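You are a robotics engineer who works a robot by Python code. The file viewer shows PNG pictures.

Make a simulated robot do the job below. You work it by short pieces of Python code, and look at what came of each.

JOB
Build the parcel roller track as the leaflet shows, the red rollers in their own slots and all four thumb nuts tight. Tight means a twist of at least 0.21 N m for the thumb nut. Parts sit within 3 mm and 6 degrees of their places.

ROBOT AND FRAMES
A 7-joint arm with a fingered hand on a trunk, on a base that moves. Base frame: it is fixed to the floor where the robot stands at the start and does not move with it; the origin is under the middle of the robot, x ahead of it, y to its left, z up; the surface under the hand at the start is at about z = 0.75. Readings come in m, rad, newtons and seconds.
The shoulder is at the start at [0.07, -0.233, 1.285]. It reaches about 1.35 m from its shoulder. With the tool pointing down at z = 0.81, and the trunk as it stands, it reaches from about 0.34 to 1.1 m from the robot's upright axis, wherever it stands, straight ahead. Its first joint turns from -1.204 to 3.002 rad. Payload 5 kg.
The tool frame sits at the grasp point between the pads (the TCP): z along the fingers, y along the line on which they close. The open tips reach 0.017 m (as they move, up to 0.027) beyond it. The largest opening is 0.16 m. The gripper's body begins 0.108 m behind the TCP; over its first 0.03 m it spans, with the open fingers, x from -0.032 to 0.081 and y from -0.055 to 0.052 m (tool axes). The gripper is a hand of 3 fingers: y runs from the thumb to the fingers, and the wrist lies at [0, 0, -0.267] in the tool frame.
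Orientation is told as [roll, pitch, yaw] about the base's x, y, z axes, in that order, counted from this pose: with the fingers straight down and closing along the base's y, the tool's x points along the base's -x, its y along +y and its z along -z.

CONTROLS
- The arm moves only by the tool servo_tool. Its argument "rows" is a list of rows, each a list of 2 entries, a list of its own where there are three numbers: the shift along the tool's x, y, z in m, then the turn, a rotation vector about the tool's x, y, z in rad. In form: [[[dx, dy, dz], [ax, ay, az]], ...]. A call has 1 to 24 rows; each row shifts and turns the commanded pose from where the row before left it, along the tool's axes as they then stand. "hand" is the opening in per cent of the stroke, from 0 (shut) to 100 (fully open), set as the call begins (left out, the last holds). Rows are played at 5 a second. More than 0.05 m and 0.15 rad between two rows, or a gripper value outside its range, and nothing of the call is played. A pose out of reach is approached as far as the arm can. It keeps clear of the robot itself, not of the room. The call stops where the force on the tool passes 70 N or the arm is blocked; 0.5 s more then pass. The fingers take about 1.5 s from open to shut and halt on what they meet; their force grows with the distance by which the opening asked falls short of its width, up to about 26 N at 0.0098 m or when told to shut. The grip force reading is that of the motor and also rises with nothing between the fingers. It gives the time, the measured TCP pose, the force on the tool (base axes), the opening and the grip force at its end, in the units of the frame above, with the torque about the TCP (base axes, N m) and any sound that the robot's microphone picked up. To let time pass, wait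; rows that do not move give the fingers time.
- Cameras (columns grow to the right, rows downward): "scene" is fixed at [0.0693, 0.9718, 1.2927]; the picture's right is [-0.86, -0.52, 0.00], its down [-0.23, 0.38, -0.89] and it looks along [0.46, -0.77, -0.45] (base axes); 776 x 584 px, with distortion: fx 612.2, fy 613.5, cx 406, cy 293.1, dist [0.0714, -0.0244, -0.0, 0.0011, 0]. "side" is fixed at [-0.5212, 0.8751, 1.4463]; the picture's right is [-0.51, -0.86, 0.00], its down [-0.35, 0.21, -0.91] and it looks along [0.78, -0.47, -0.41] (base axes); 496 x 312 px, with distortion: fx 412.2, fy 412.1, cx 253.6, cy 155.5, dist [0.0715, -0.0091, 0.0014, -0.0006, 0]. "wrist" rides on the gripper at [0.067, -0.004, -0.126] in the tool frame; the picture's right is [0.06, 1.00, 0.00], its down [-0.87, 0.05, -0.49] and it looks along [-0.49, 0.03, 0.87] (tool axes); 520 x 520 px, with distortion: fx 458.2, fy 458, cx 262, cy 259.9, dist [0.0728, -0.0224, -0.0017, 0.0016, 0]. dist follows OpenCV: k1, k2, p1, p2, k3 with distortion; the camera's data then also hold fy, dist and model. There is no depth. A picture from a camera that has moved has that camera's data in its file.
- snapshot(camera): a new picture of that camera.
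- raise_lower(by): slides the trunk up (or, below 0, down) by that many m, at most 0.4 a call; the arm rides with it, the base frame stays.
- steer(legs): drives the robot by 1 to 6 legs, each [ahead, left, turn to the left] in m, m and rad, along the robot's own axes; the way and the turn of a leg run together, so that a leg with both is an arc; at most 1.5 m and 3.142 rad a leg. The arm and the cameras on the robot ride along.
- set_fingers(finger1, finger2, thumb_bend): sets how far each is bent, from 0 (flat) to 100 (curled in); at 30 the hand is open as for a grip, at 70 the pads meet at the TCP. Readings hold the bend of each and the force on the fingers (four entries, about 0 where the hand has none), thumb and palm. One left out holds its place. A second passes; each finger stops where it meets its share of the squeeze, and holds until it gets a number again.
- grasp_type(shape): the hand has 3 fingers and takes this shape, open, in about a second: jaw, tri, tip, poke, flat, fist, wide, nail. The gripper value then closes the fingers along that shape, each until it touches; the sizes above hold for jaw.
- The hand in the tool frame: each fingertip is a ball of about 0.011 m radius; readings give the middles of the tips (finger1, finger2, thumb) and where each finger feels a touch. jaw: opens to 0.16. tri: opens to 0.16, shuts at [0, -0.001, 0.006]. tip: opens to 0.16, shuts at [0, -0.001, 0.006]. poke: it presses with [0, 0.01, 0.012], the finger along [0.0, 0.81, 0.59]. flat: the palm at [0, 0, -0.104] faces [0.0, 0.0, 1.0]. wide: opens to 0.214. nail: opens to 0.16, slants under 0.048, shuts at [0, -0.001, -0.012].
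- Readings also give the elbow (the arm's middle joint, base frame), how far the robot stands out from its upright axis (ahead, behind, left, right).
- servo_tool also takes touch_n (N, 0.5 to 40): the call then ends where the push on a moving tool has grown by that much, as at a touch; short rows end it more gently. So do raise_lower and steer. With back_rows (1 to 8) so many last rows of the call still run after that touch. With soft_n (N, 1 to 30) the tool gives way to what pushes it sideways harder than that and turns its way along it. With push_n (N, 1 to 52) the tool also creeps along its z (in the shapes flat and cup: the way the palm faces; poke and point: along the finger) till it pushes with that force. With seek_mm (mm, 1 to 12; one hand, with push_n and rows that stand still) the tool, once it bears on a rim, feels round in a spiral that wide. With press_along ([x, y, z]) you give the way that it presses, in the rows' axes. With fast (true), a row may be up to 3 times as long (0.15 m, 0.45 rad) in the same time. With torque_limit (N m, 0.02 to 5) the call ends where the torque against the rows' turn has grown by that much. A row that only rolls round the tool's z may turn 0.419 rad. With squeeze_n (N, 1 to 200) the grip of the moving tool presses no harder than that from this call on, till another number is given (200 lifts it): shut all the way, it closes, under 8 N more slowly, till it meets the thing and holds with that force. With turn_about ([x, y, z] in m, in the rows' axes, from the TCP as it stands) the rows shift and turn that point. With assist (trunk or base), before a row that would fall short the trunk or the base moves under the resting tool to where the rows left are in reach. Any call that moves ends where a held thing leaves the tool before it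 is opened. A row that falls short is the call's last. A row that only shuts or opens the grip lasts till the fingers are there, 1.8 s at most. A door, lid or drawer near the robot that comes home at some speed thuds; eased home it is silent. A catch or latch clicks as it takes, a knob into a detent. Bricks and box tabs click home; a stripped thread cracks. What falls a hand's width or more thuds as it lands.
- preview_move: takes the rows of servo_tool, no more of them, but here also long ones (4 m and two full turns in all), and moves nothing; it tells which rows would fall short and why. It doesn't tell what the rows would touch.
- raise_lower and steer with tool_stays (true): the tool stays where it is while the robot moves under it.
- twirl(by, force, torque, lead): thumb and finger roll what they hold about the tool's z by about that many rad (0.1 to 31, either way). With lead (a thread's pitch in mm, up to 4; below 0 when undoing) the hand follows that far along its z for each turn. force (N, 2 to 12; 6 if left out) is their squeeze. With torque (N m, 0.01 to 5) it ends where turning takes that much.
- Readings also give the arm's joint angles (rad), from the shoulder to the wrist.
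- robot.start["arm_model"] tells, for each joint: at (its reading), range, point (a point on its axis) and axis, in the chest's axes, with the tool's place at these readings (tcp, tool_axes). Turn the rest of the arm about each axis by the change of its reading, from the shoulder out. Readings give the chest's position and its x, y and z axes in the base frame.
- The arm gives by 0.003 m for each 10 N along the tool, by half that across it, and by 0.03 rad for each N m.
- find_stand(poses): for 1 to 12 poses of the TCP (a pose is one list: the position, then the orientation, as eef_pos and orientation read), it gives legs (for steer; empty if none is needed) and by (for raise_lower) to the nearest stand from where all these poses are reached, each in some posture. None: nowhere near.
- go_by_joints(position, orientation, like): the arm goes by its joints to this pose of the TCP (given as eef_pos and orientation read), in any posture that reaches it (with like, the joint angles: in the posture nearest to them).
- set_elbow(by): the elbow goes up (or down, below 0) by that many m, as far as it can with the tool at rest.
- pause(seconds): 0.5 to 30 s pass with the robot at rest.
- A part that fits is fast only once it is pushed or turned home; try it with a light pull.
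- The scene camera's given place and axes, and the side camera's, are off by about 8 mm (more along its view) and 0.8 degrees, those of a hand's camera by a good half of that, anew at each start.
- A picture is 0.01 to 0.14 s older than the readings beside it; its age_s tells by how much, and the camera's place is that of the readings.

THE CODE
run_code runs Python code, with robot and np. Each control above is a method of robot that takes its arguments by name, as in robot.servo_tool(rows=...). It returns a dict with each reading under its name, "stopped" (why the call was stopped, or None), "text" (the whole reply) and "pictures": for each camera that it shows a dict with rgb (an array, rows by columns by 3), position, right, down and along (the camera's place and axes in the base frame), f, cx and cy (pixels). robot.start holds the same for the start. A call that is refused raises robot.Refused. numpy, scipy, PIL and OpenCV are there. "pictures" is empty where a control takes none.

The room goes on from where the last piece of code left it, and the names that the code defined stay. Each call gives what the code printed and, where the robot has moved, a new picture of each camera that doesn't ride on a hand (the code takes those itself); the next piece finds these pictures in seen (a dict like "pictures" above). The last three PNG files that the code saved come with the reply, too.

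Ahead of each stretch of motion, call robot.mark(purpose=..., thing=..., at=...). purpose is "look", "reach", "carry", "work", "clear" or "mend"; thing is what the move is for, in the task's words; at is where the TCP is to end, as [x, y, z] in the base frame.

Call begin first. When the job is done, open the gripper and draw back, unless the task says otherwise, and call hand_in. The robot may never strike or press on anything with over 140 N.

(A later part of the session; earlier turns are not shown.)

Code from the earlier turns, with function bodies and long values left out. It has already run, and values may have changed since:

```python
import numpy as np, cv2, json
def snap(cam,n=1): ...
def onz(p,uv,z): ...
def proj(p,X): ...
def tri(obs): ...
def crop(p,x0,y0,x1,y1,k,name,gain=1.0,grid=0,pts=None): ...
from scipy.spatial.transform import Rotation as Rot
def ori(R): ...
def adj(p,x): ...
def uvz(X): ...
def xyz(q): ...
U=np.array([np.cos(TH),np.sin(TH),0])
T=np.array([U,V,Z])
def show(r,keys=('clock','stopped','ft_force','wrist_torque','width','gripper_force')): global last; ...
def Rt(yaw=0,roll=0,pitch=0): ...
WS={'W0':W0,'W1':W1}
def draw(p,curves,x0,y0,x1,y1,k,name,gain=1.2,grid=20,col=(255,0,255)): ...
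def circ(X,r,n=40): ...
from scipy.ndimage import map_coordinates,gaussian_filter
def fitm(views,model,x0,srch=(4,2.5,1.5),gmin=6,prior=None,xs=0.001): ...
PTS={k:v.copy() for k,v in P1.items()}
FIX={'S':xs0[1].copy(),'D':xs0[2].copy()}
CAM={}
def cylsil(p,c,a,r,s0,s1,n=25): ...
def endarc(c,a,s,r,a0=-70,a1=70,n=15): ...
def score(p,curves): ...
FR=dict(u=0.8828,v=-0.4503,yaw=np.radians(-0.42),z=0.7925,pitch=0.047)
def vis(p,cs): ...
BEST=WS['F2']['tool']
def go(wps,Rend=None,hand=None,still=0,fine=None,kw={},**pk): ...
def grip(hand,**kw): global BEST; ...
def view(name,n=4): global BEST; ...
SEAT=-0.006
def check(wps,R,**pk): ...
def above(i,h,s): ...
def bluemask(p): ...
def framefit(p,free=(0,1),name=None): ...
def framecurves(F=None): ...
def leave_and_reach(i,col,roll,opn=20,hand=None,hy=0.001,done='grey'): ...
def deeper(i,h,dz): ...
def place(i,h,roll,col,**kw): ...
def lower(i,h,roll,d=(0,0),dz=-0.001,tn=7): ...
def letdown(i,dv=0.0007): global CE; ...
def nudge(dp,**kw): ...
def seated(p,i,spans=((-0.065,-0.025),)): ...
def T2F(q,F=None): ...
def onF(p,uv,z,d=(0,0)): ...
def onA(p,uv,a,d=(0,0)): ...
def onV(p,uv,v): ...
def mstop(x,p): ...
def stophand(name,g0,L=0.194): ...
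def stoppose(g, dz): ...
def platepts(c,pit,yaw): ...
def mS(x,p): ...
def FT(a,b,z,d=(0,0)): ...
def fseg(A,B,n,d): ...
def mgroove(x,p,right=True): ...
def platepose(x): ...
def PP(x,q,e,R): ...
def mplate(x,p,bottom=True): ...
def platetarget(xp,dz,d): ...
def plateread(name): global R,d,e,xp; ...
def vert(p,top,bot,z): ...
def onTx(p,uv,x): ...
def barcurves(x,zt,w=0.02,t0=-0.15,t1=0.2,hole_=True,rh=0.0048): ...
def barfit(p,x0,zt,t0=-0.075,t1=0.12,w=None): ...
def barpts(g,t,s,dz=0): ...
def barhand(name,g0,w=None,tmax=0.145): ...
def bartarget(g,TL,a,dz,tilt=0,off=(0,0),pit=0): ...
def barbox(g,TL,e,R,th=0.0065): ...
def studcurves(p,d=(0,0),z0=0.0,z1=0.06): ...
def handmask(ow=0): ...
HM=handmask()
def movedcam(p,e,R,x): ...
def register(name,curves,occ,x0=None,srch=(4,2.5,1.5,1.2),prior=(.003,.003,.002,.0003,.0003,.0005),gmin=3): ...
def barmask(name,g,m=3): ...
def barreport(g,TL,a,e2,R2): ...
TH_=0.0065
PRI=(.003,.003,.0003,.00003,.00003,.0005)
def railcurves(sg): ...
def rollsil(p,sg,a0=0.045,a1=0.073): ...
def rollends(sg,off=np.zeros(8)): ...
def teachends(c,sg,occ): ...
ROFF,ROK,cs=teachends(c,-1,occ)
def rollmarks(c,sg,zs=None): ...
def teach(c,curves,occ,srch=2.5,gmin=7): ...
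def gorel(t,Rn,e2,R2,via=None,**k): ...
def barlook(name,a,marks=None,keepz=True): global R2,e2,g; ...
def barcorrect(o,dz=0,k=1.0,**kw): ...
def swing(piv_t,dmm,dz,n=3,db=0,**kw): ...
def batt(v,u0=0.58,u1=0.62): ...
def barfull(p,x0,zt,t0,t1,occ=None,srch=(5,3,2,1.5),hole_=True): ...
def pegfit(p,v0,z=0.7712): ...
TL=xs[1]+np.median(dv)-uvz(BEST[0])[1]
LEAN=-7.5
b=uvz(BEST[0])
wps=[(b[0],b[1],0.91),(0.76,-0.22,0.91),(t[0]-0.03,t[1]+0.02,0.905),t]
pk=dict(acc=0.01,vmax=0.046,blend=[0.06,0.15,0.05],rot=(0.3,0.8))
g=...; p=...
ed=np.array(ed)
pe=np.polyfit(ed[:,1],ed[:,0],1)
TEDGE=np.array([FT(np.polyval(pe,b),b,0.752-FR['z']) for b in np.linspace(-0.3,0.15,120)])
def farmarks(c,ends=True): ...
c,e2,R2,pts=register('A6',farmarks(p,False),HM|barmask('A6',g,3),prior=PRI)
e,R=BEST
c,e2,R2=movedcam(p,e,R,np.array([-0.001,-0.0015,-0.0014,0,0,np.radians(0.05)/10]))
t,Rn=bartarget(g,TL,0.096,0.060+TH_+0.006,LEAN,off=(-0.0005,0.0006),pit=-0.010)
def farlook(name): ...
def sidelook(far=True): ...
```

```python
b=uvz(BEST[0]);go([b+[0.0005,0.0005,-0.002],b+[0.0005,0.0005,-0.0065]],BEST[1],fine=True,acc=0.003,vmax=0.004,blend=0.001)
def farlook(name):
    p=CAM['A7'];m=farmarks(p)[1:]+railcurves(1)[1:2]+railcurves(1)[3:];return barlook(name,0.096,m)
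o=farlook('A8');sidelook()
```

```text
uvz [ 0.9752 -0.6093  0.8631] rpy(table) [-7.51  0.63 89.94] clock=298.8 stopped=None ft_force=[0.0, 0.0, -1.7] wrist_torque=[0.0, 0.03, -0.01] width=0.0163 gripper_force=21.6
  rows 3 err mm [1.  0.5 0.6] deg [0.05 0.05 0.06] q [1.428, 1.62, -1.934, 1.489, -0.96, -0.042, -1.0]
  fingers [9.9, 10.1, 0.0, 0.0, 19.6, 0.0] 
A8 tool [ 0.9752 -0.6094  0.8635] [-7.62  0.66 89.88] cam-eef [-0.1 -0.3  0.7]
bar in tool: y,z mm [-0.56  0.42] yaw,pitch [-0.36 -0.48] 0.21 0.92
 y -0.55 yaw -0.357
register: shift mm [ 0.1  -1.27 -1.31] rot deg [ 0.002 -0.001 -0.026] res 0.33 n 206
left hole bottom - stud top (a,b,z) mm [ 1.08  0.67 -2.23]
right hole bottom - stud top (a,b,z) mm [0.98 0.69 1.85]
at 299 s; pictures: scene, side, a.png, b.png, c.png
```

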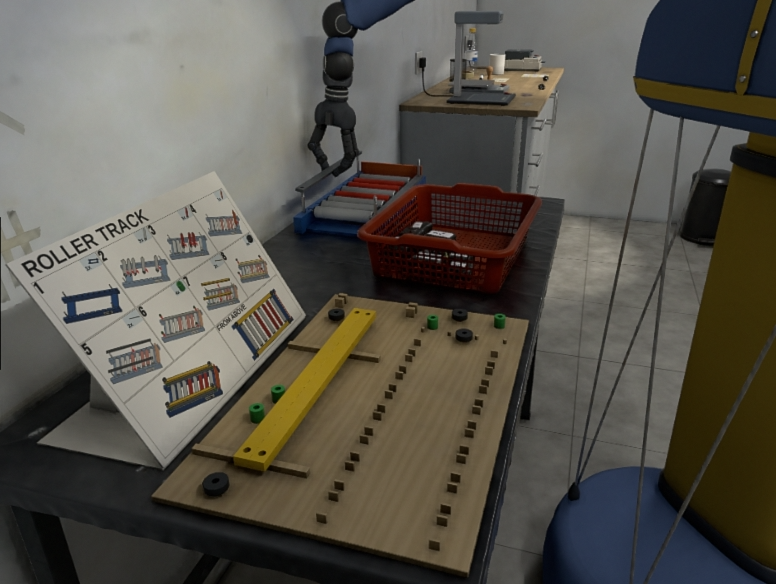

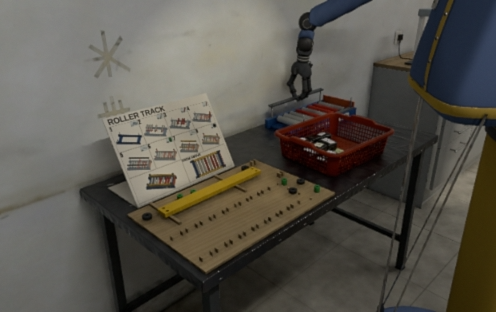

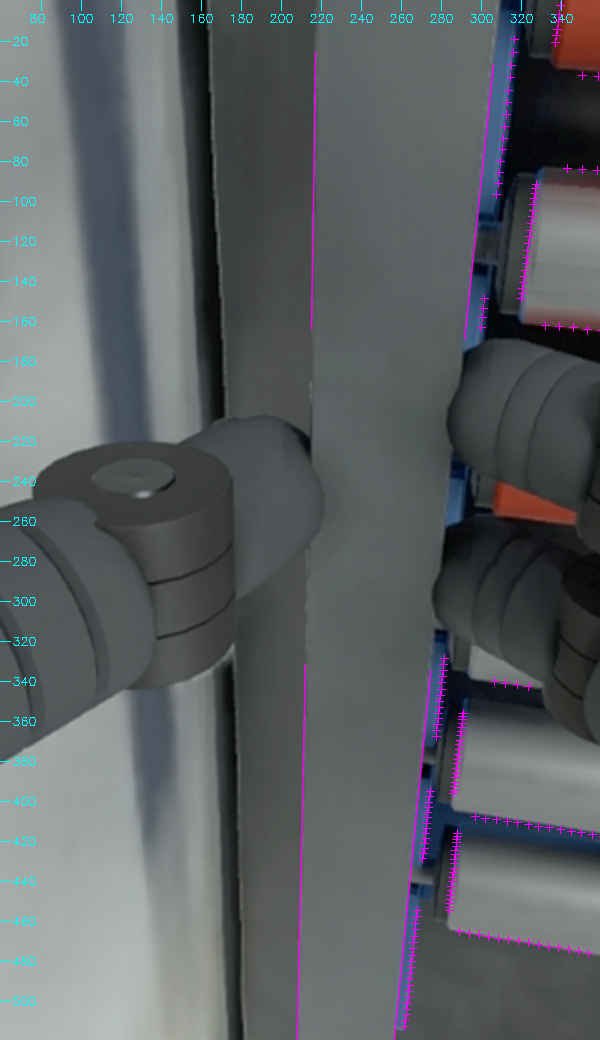

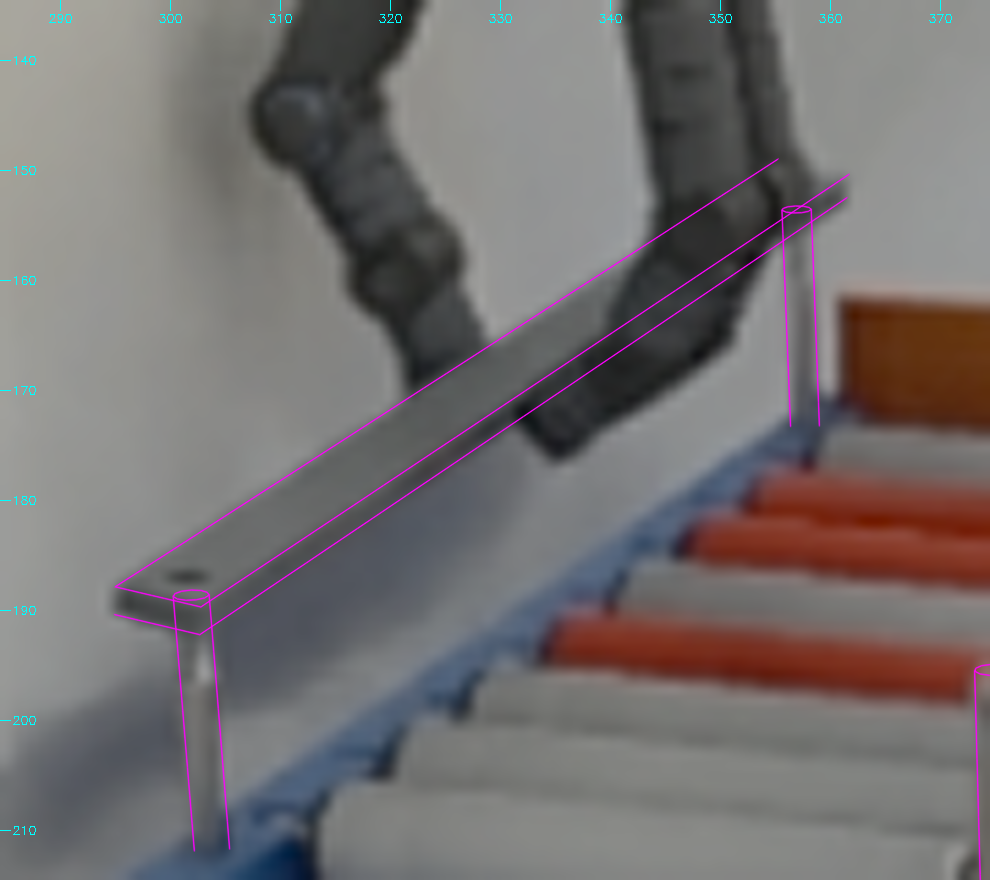

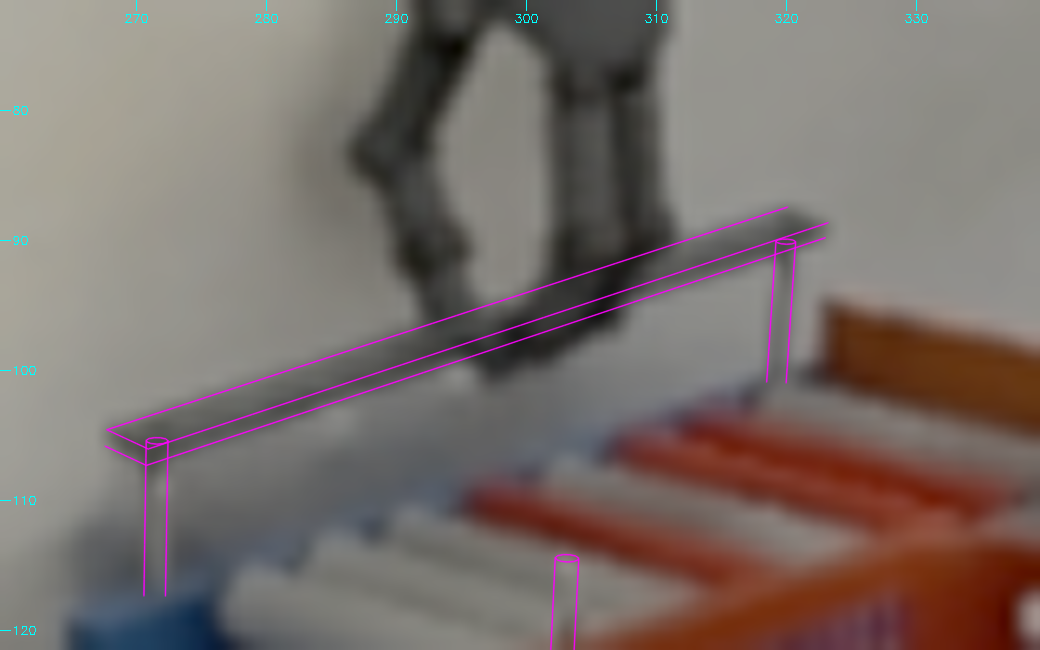

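```python
b=uvz(BEST[0]);go([b+[-0.0006,-0.0002,-0.002],b+[-0.0006,-0.0002,-0.007]],BEST[1],fine=True,acc=0.003,vmax=0.004,blend=0.001)
o=farlook('A9');sidelook()
```

```text
uvz [ 0.9746 -0.6113  0.8534] rpy(table) [-7.51  0.63 89.94] clock=299.7 stopped=None ft_force=[0.4, 0.2, -1.0] wrist_torque=[0.0, 0.01, -0.02] width=0.0163 gripper_force=22.5
  rows 3 err mm [ 0.  -1.6 -3.1] deg [0.03 0.11 0.05] q [1.415, 1.611, -1.941, 1.48, -0.941, -0.037, -0.998]
  fingers [9.9, 10.4, 0.0, 0.0, 19.4, 0.1] 
A9 tool [ 0.9749 -0.6112  0.8539] [-7.57  0.69 89.94] cam-eef [0.6 0.2 1. ]
bar in tool: y,z mm [-0.53  0.47] yaw,pitch [-0.41 -0.49] 0.2 0.92
 y -0.51 yaw -0.4
register: shift mm [ 0.16 -0.44 -0.05] rot deg [-0.    -0.001 -0.089] res 0.3 n 187
left hole bottom - stud top (a,b,z) mm [  1.01  -0.23 -10.6 ]
right hole bottom - stud top (a,b,z) mm [ 0.55 -0.2  -6.37]
at 300 s; pictures: scene, side, a.png, b.png, c.png
```

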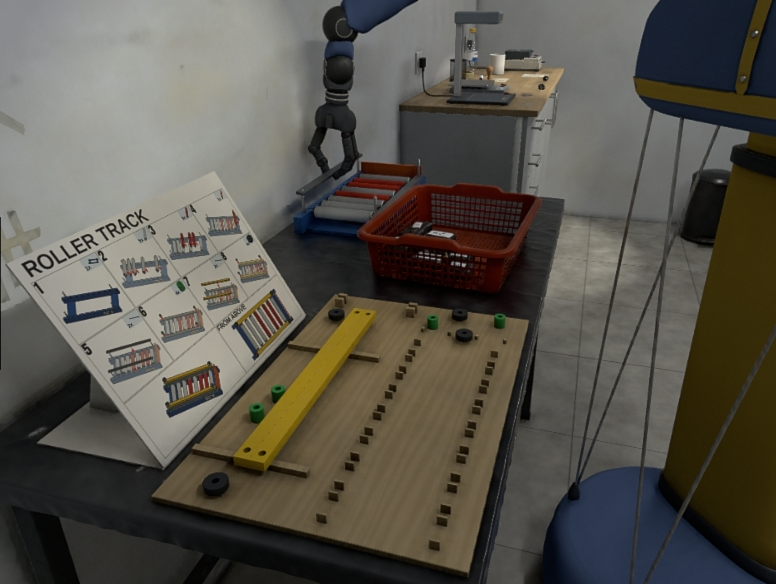

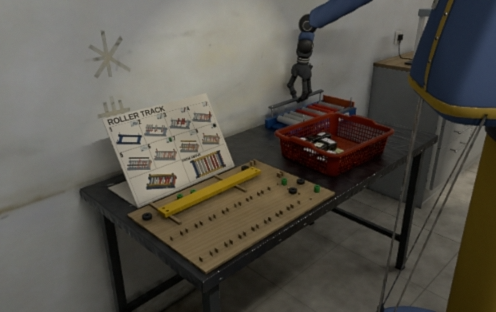

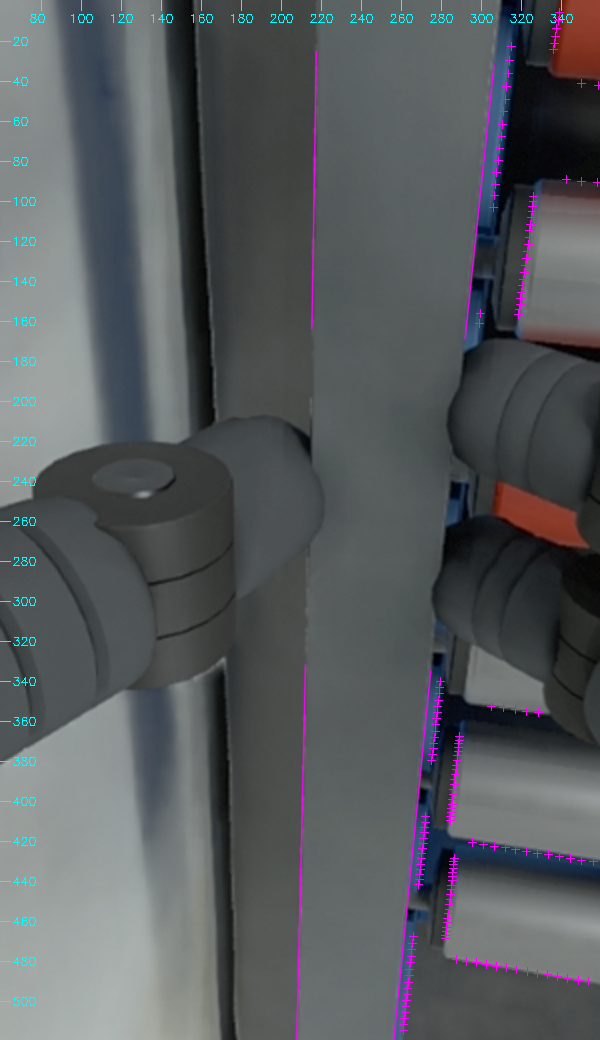

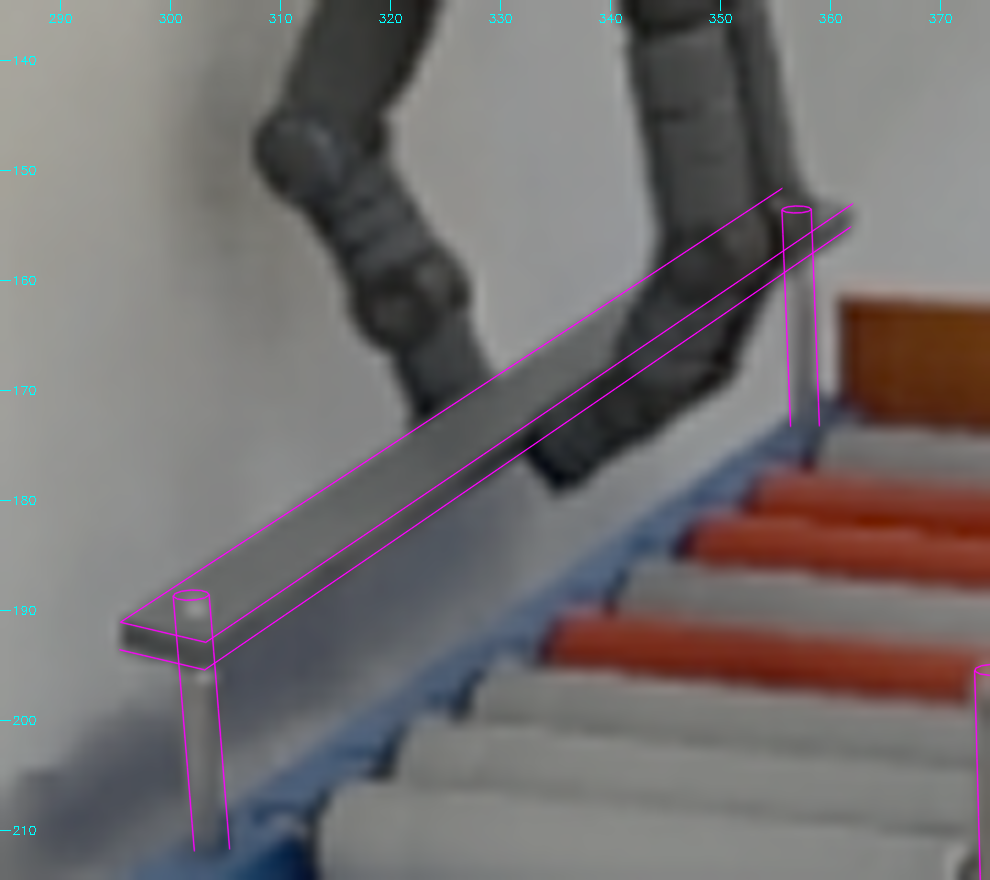

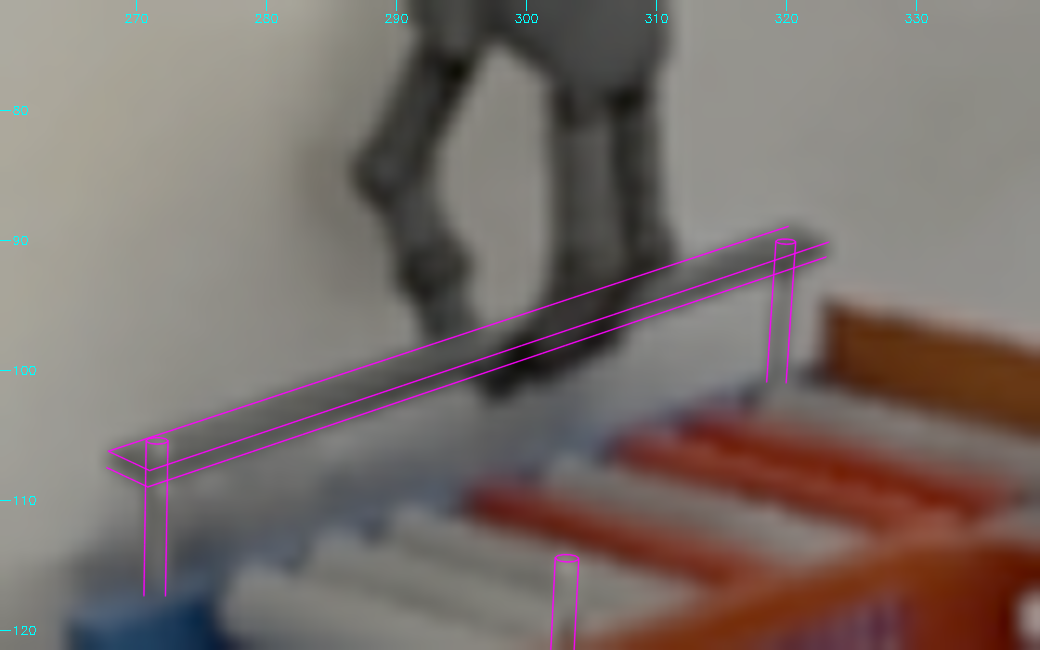

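```python
b=uvz(BEST[0]);Rl=Rot.from_rotvec(U*np.radians(0.55)).as_matrix()@BEST[1]
print(np.degrees(ori(T@Rl)))
go([b+[-0.0005,0.0003,-0.026]],Rl,fine=True,acc=0.004,vmax=0.005,kw=dict(touch_n=7))
robot.mark(purpose='clear',thing='grey strip',at=list(BEST[0]+xyz([-0.015,0,0.05])))
grip(16,squeeze_n=200)
p=view('A10');crop(p,0,0,520,520,2,'a.png',1.4,20)
S=adj(snap('scene',8),FIX['S']);crop(S,285,140,435,245,7,'b.png',1.6,10)
```

```text
[-7.5719  0.1404 89.9369]
uvz [ 0.9748 -0.6106  0.8289] rpy(table) [-7.45  0.23 89.94] clock=301.5 stopped=None ft_force=[1.4, -0.1, -2.1] wrist_torque=[0.03, 0.04, 0.0] width=0.016 gripper_force=21.9
  rows 7 err mm [0.4 0.3 1. ] deg [-0.09  0.12 -0.  ] q [1.375, 1.587, -1.965, 1.456, -0.876, -0.014, -0.99]
  fingers [9.5, 10.2, 0.0, 0.1, 20.6, 0.0] 
uvz [ 0.9729 -0.6102  0.8286] rpy(table) [-7.45  0.23 89.94] clock=302.6 stopped=None ft_force=[0.7, -0.1, 0.8] wrist_torque=[0.01, 0.01, -0.02] width=0.0235 gripper_force=0.1
  fingers [0.0, 0.0, 0.1, 0.0, 0.1, 0.0] 
  tips [[0.015, 0.0238, 0.0068], [-0.0144, 0.0235, 0.0081], [-0.0009, -0.0244, 0.0049]]
A10 tool [ 0.973  -0.61    0.8285] [-7.42  0.28 89.9 ] cam-eef [ 0.1  0.4 -0.2]
at 303 s; pictures: scene, side, a.png, b.png
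```

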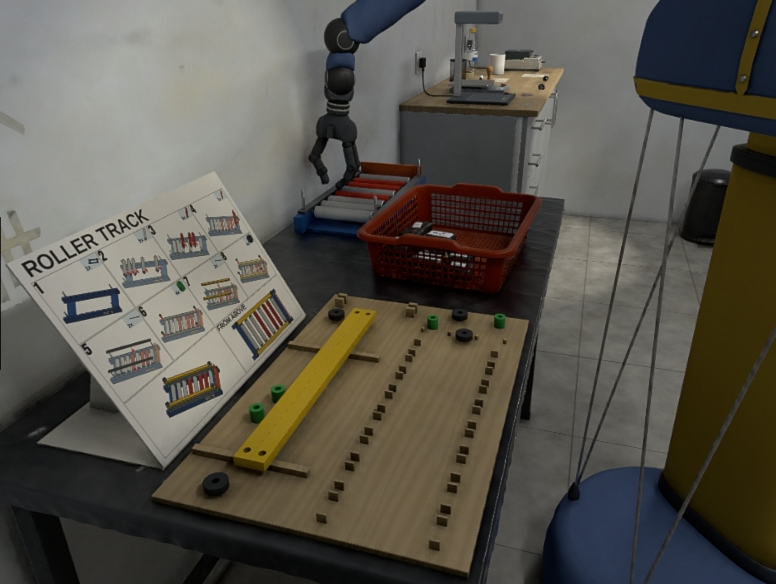

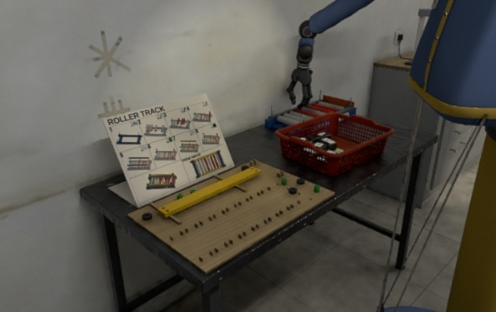

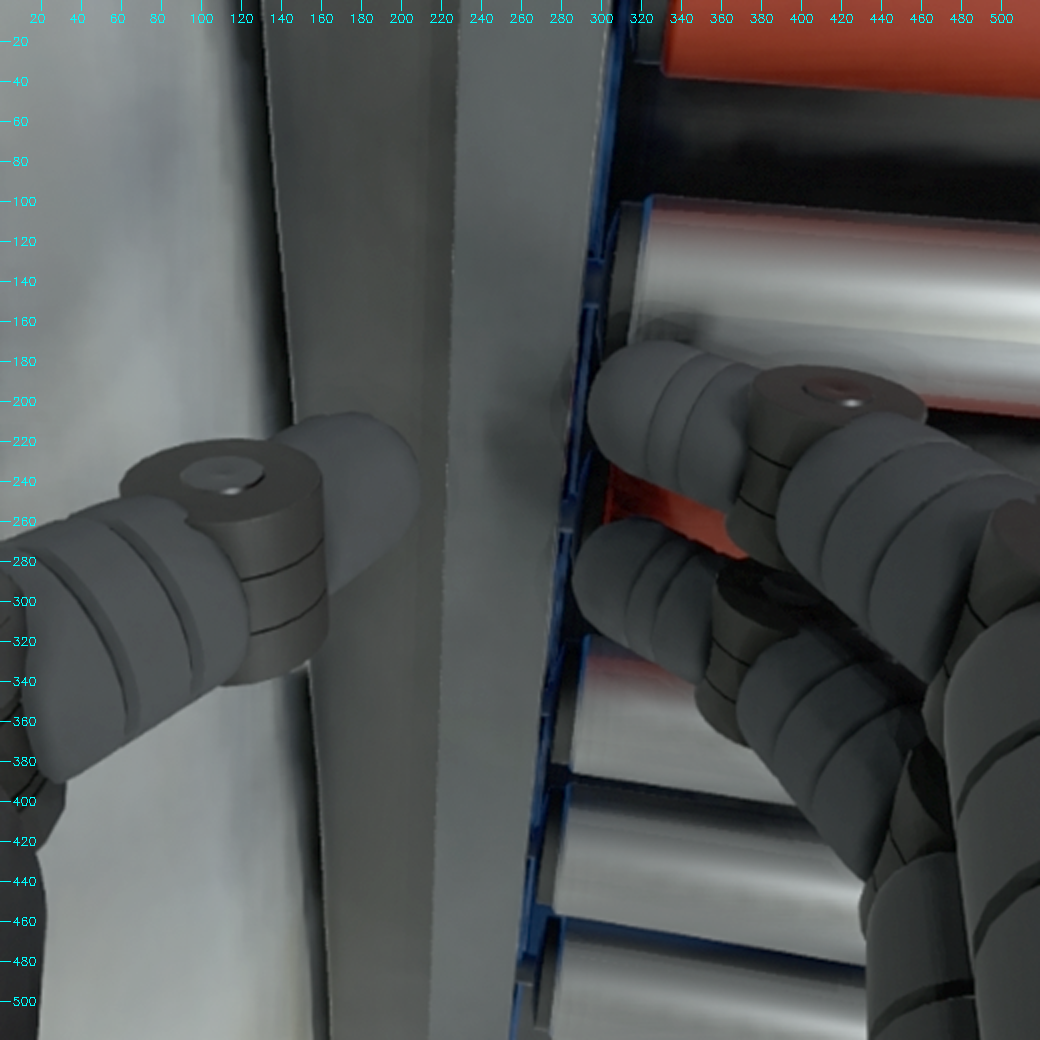

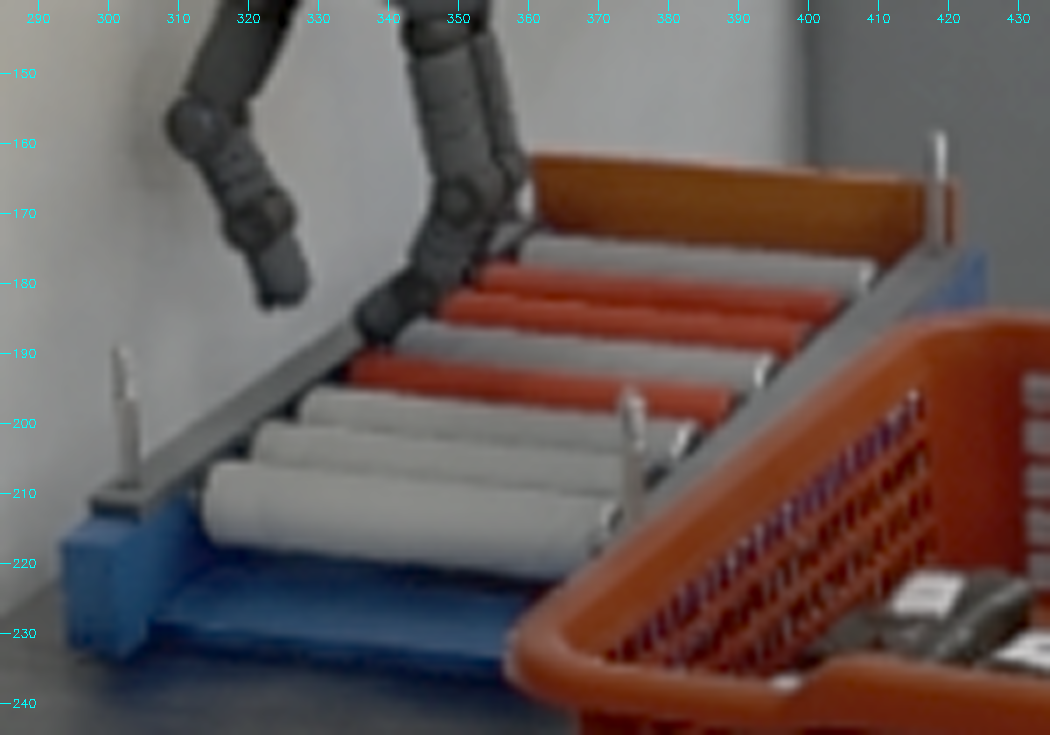

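```python
b=uvz(BEST[0]);R=Rt(0,0);sp=uvz(PTS['sp3']);t=np.array([sp[0]-0.0005,sp[1]-0.0035,0.812])
robot.mark(purpose='reach',thing='green spacer',at=list(xyz([t[0],t[1],0.778])))
wps=[(b[0]-0.006,b[1],b[2]+0.03),(b[0]-0.05,b[1]+0.04,0.92),(t[0]+0.003,t[1]-0.005,0.915),t]
pk=dict(blend=[0.015,0.06,0.05],rot=(0.15,0.75),vmax=0.049,acc=0.018)
def spcurves(p,X,r=0.010,rh=0.0044): return [circ(X,r,48),circ(X,rh,30)]
def masked(p,cs,occ):
    o=[]
    for c in cs:
        q=np.clip(proj(p,c).round().astype(int),0,519);o.append(~occ[q[:,1],q[:,0]])
    return o
def darkmask(p):
    im=gaussian_filter(p['rgb'].astype(float),(1,1,0));return im
def spfit(p,X0,zfree=False,name='a.png',srch=(8,5,3,2,1.5)):
    X0=np.array(X0);im=gaussian_filter(p['rgb'].astype(float),(1,1,0));gm=(im[...,1]>im[...,0]*1.25+5)&(im[...,1]>im[...,2]*1.15)
    best=max((score(p,[circ(X0+xyz([a,b,0]),0.0044,24)])+score(p,[circ(X0+xyz([a,b,0]),0.01,24)]),a,b) for a in np.arange(-4,4.1,0.5)*1e-3 for b in np.arange(-4,4.1,0.5)*1e-3)
    X0=X0+xyz([best[1],best[2],0])
    f=lambda x,p:[circ([x[0],x[1],X0[2]],x[2],48),circ([x[0],x[1],X0[2]],x[3],30)]
    x,er,fr=fitm(p,f,[X0[0],X0[1],0.01,0.0044],(3,2,1.5),gmin=4,prior=[.01,.01,.001,.001]);X=np.array([x[0],x[1],X0[2]])
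    c=proj(p,X).round().astype(int);draw(p,[proj(p,k) for k in f(x,p)],max(c[0]-100,0),max(c[1]-80,0),min(c[0]+100,520),min(c[1]+100,520),5,name,1.3)
    print('spacer',uvz(X),'r',np.round(x[2:]*1000,2),round(er,2),round(fr,2));return X
if check(wps,R,**pk):
    go(wps,R,**pk)
    p=view('P1');X=spfit(p,xyz([sp[0],sp[1],0.779]),name='b.png');crop(p,0,0,520,520,2,'a.png',1.3,20)
```

```text
preview: every row is in reach
uvz [ 0.5377 -0.0031  0.8139] rpy(table) [-0.11  0.   -0.25] clock=307.6 stopped=None ft_force=[-0.1, -0.3, -0.7] wrist_torque=[0.03, -0.03, -0.04] width=0.0241 gripper_force=0.0
  rows 22 err mm [3.9 3.3 1.9] deg [-0.11  0.   -0.25] q [1.36, 0.707, -1.983, 2.115, -1.171, -0.421, 2.051]
  fingers [0.0, 0.0, 0.0, 0.0, 0.0, 0.1] 
P1 tool [ 0.5373 -0.004   0.8142] [-0.11 -0.01 -0.2 ] cam-eef [-0.8 -1.7  0.5]
spacer [ 0.5343 -0.0036  0.779 ] r [9.93 4.47] 0.11 1.0
at 308 s; pictures: scene, side, b.png, a.png
```

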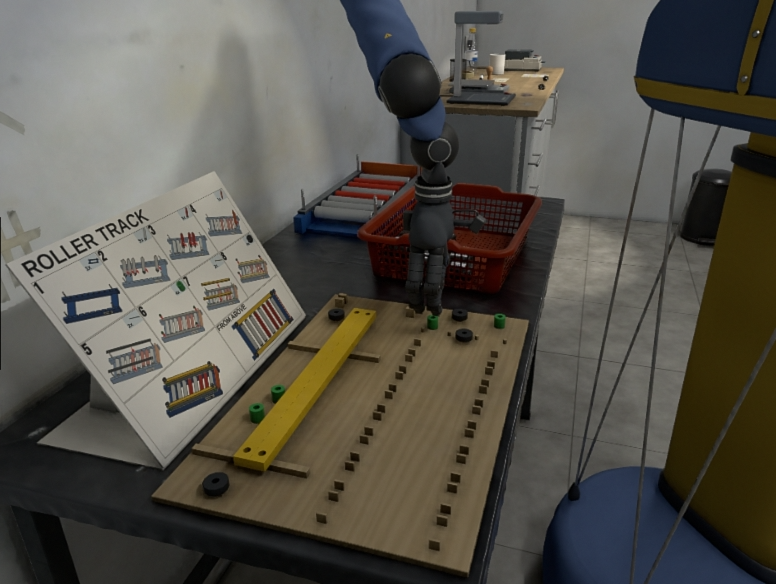

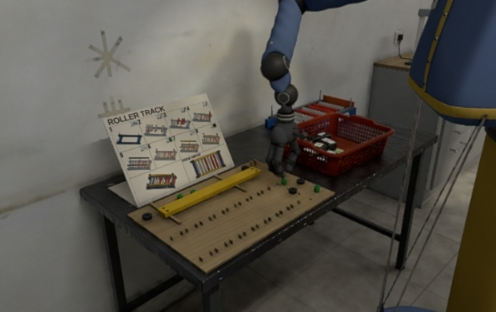

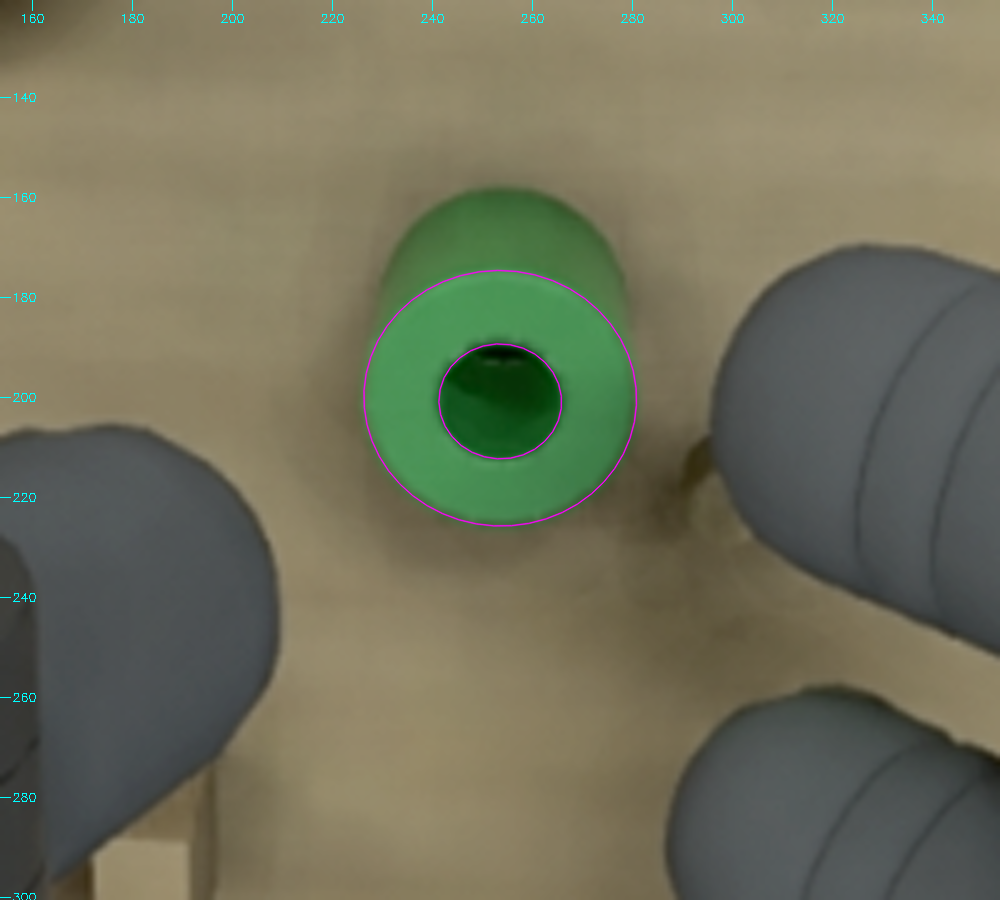

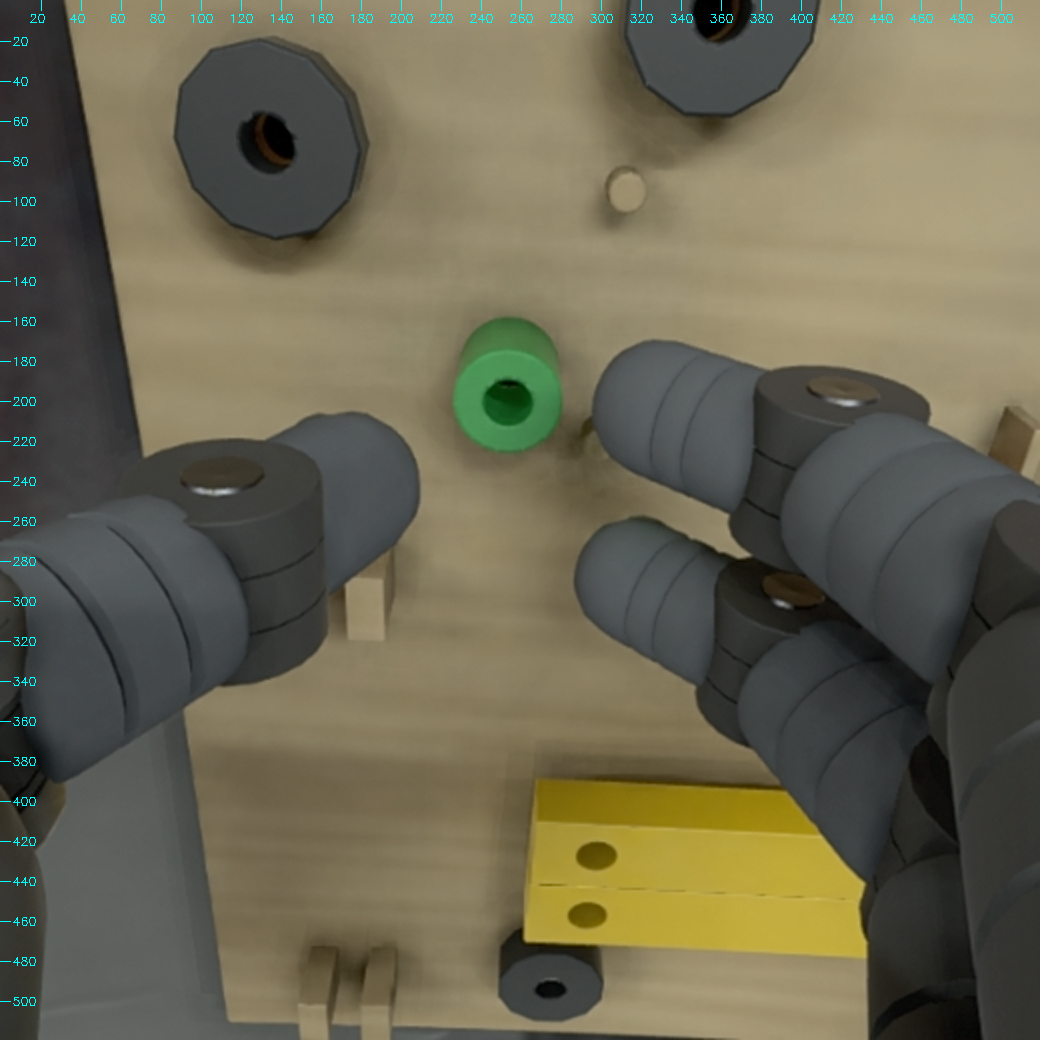

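```python
S=adj(snap('scene',8),FIX['S']);crop(S,395,290,515,360,8,'b.png',1.5,10)
crop(p,80,0,420,260,3,'a.png',1.6,20)
X1,r=tri([(p,(312.3,94.7)),(S,(448.5,331.6))]);print(uvz(X1),r)
for z in(0.767,0.769,0.771):print(z,uvz(onz(p,(312.3,94.7),z)),uvz(onz(p,(300,223),z)),uvz(onz(S,(422.5,327.5),z)))
```

```text
[0.5    0.0154 0.7638] [array([0. , 2.1]), array([0.4, 0.1])]
0.767 [0.4988 0.015  0.767 ] [0.5476 0.0156 0.767 ] [0.5466 0.0195 0.767 ]
0.769 [0.4985 0.0147 0.769 ] [0.5467 0.0154 0.769 ] [0.5457 0.0229 0.769 ]
0.771 [0.4982 0.0145 0.771 ] [0.5458 0.0152 0.771 ] [0.5448 0.0263 0.771 ]
at 308 s; pictures: b.png, a.png
```

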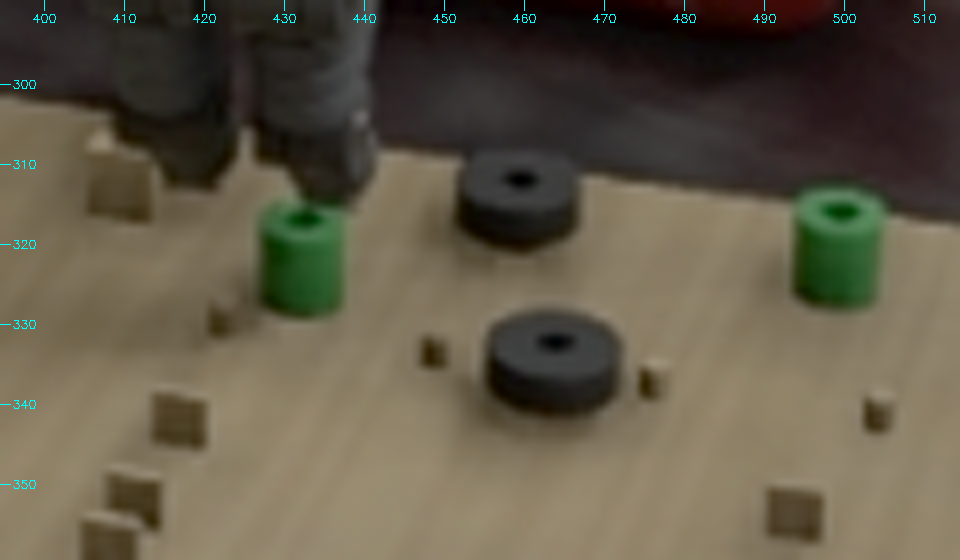

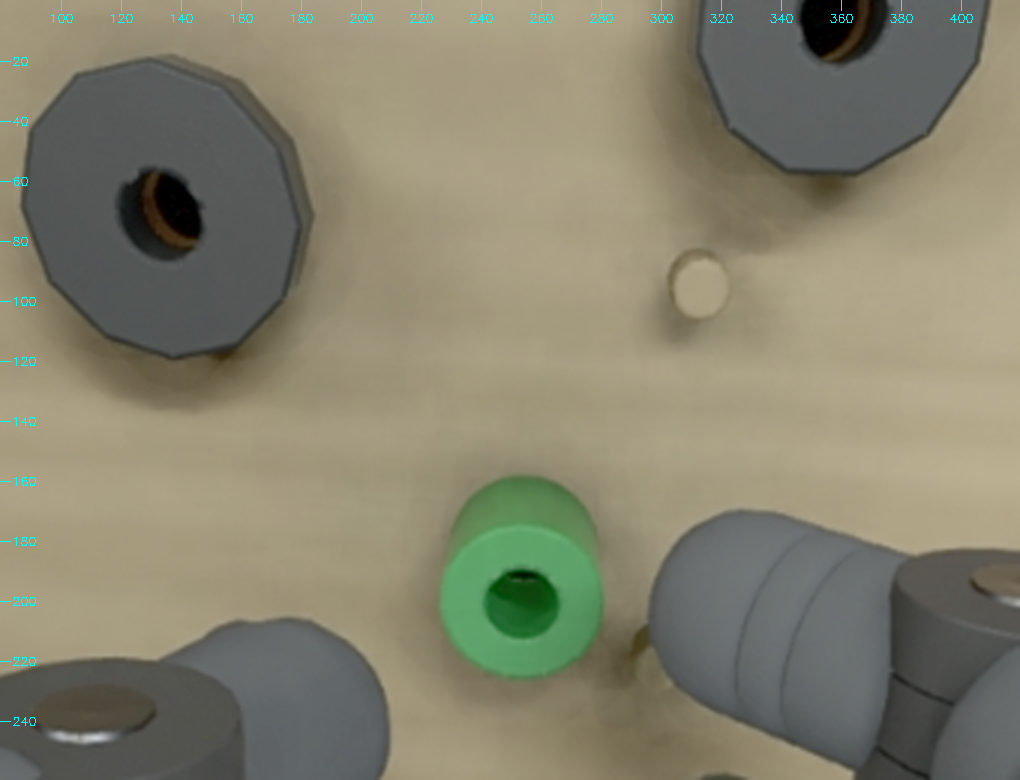

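```python
def sptake(X,yaw,z=0.7785,y0=0.003,sq=13,off=(0,0)):
    R=Rt(yaw,0);t=uvz(X-R@np.array([0,y0,0]))+[off[0],off[1],0];t[2]=z;b=uvz(BEST[0])
    go([np.r_[t[:2],b[2]-0.012],t],R,fine=True,acc=0.008,blend=0.006,rot=(0,0.55))
def sphand(name,s0):
    """spacer in the tool frame: top centre x,y,z and tilt"""
    p=CAM[name];e,R=WS[name]['tool'];im=gaussian_filter(p['rgb'].astype(float),(0.7,0.7,0));gm=(im[...,1]>im[...,0]*1.25+4)&(im[...,1]>im[...,2]*1.12)
    def m(x,p):
        a=np.array([x[3]*10,x[4]*10,1]);a/=np.linalg.norm(a);b1=np.cross([0,1,0],a);b1/=np.linalg.norm(b1);b2=np.cross(a,b1);c=x[:3]
        ar=lambda r,h,t0,t1,n:e+(c+a*h+r*(b1*np.cos(np.radians(np.linspace(t0,t1,n)))[:,None]+b2*np.sin(np.radians(np.linspace(t0,t1,n)))[:,None]))@R.T
        return [ar(0.00447,0,0,360,36),ar(0.00995,0,-50,10,14),ar(0.00995,0,175,235,14),ar(0.00995,0,70,110,8),ar(0.00995,0.02,-55,5,20)]
    best=max((score(p,m(np.array(s0)+[a,b,0,0,0],p)[:1]),a,b) for a in np.arange(-4,4.1,0.4)*1e-3 for b in np.arange(-4,4.1,0.4)*1e-3)
    x,er,fr=fitm(p,m,np.array(s0)+[best[1],best[2],0,0,0],(4,3,2,1.5),gmin=3,prior=[.01,.01,.002,.01,.01])
    print('spacer in tool mm',np.round(x[:3]*1000,2),'tilt',np.degrees(x[3:]*10).round(1),round(er,2),round(fr,2));return x,[proj(p,c) for c in m(x,p)]
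sptake(X,-35)
p=view('P2');X=spfit(p,X,name='b.png');e,R=BEST;s0=R.T@(X-e);print('in tool',s0*1000)
if abs(s0[0])<0.003 and abs(s0[1]-0.003)<0.004:
    grip(0,squeeze_n=13)
    p=view('P3');s,cs=sphand('P3',[0,0.0035,s0[2],0,0]);draw(p,cs,150,150,360,340,5,'a.png',1.3);print(last['touch'])
```

```text
uvz [ 0.5326 -0.0061  0.7775] rpy(table) [  0.06   0.06 -35.14] clock=310.1 stopped=None ft_force=[0.1, 1.4, 4.8] wrist_torque=[-0.01, -0.02, 0.03] width=0.0246 gripper_force=0.1
  rows 11 err mm [ 0.  -0.1 -1. ] deg [ 0.08  0.01 -0.14] q [1.281, 0.707, -1.958, 2.072, -1.154, -0.466, 2.613]
  fingers [1.0, 1.2, 0.1, 0.0, 2.0, 0.1] 
P2 tool [ 0.5323 -0.0066  0.7773] [ -0.04   0.06 -35.12] cam-eef [-0.7 -0.8 -0.4]
spacer [ 0.5338 -0.0033  0.779 ] r [9.88 4.44] 0.12 1.0
in tool [ 0.6315  3.5487 -1.69  ]
uvz [ 0.5328 -0.0064  0.7777] rpy(table) [ -0.4    0.06 -35.26] clock=310.8 stopped=None ft_force=[-0.4, -2.1, 6.8] wrist_torque=[-0.17, 0.06, -0.01] width=0.0096 gripper_force=0.1
  fingers [0.1, 0.2, 0.0, 0.0, 7.0, 0.0] 
  tips [[0.0148, 0.0156, 0.0076], [-0.0152, 0.0166, 0.0068], [0.0009, -0.0181, 0.0042]]
P3 tool [ 0.5321 -0.0068  0.7772] [ -0.36   0.09 -35.17] cam-eef [-1.6 -0.8 -1.1]
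spacer in tool mm [-0.36  2.75 -0.53] tilt [-0.8  0.2] 0.09 1.0
[None, None, [-0.0007, -0.0197, 0.0191]]
at 311 s; pictures: scene, side, b.png, a.png
```

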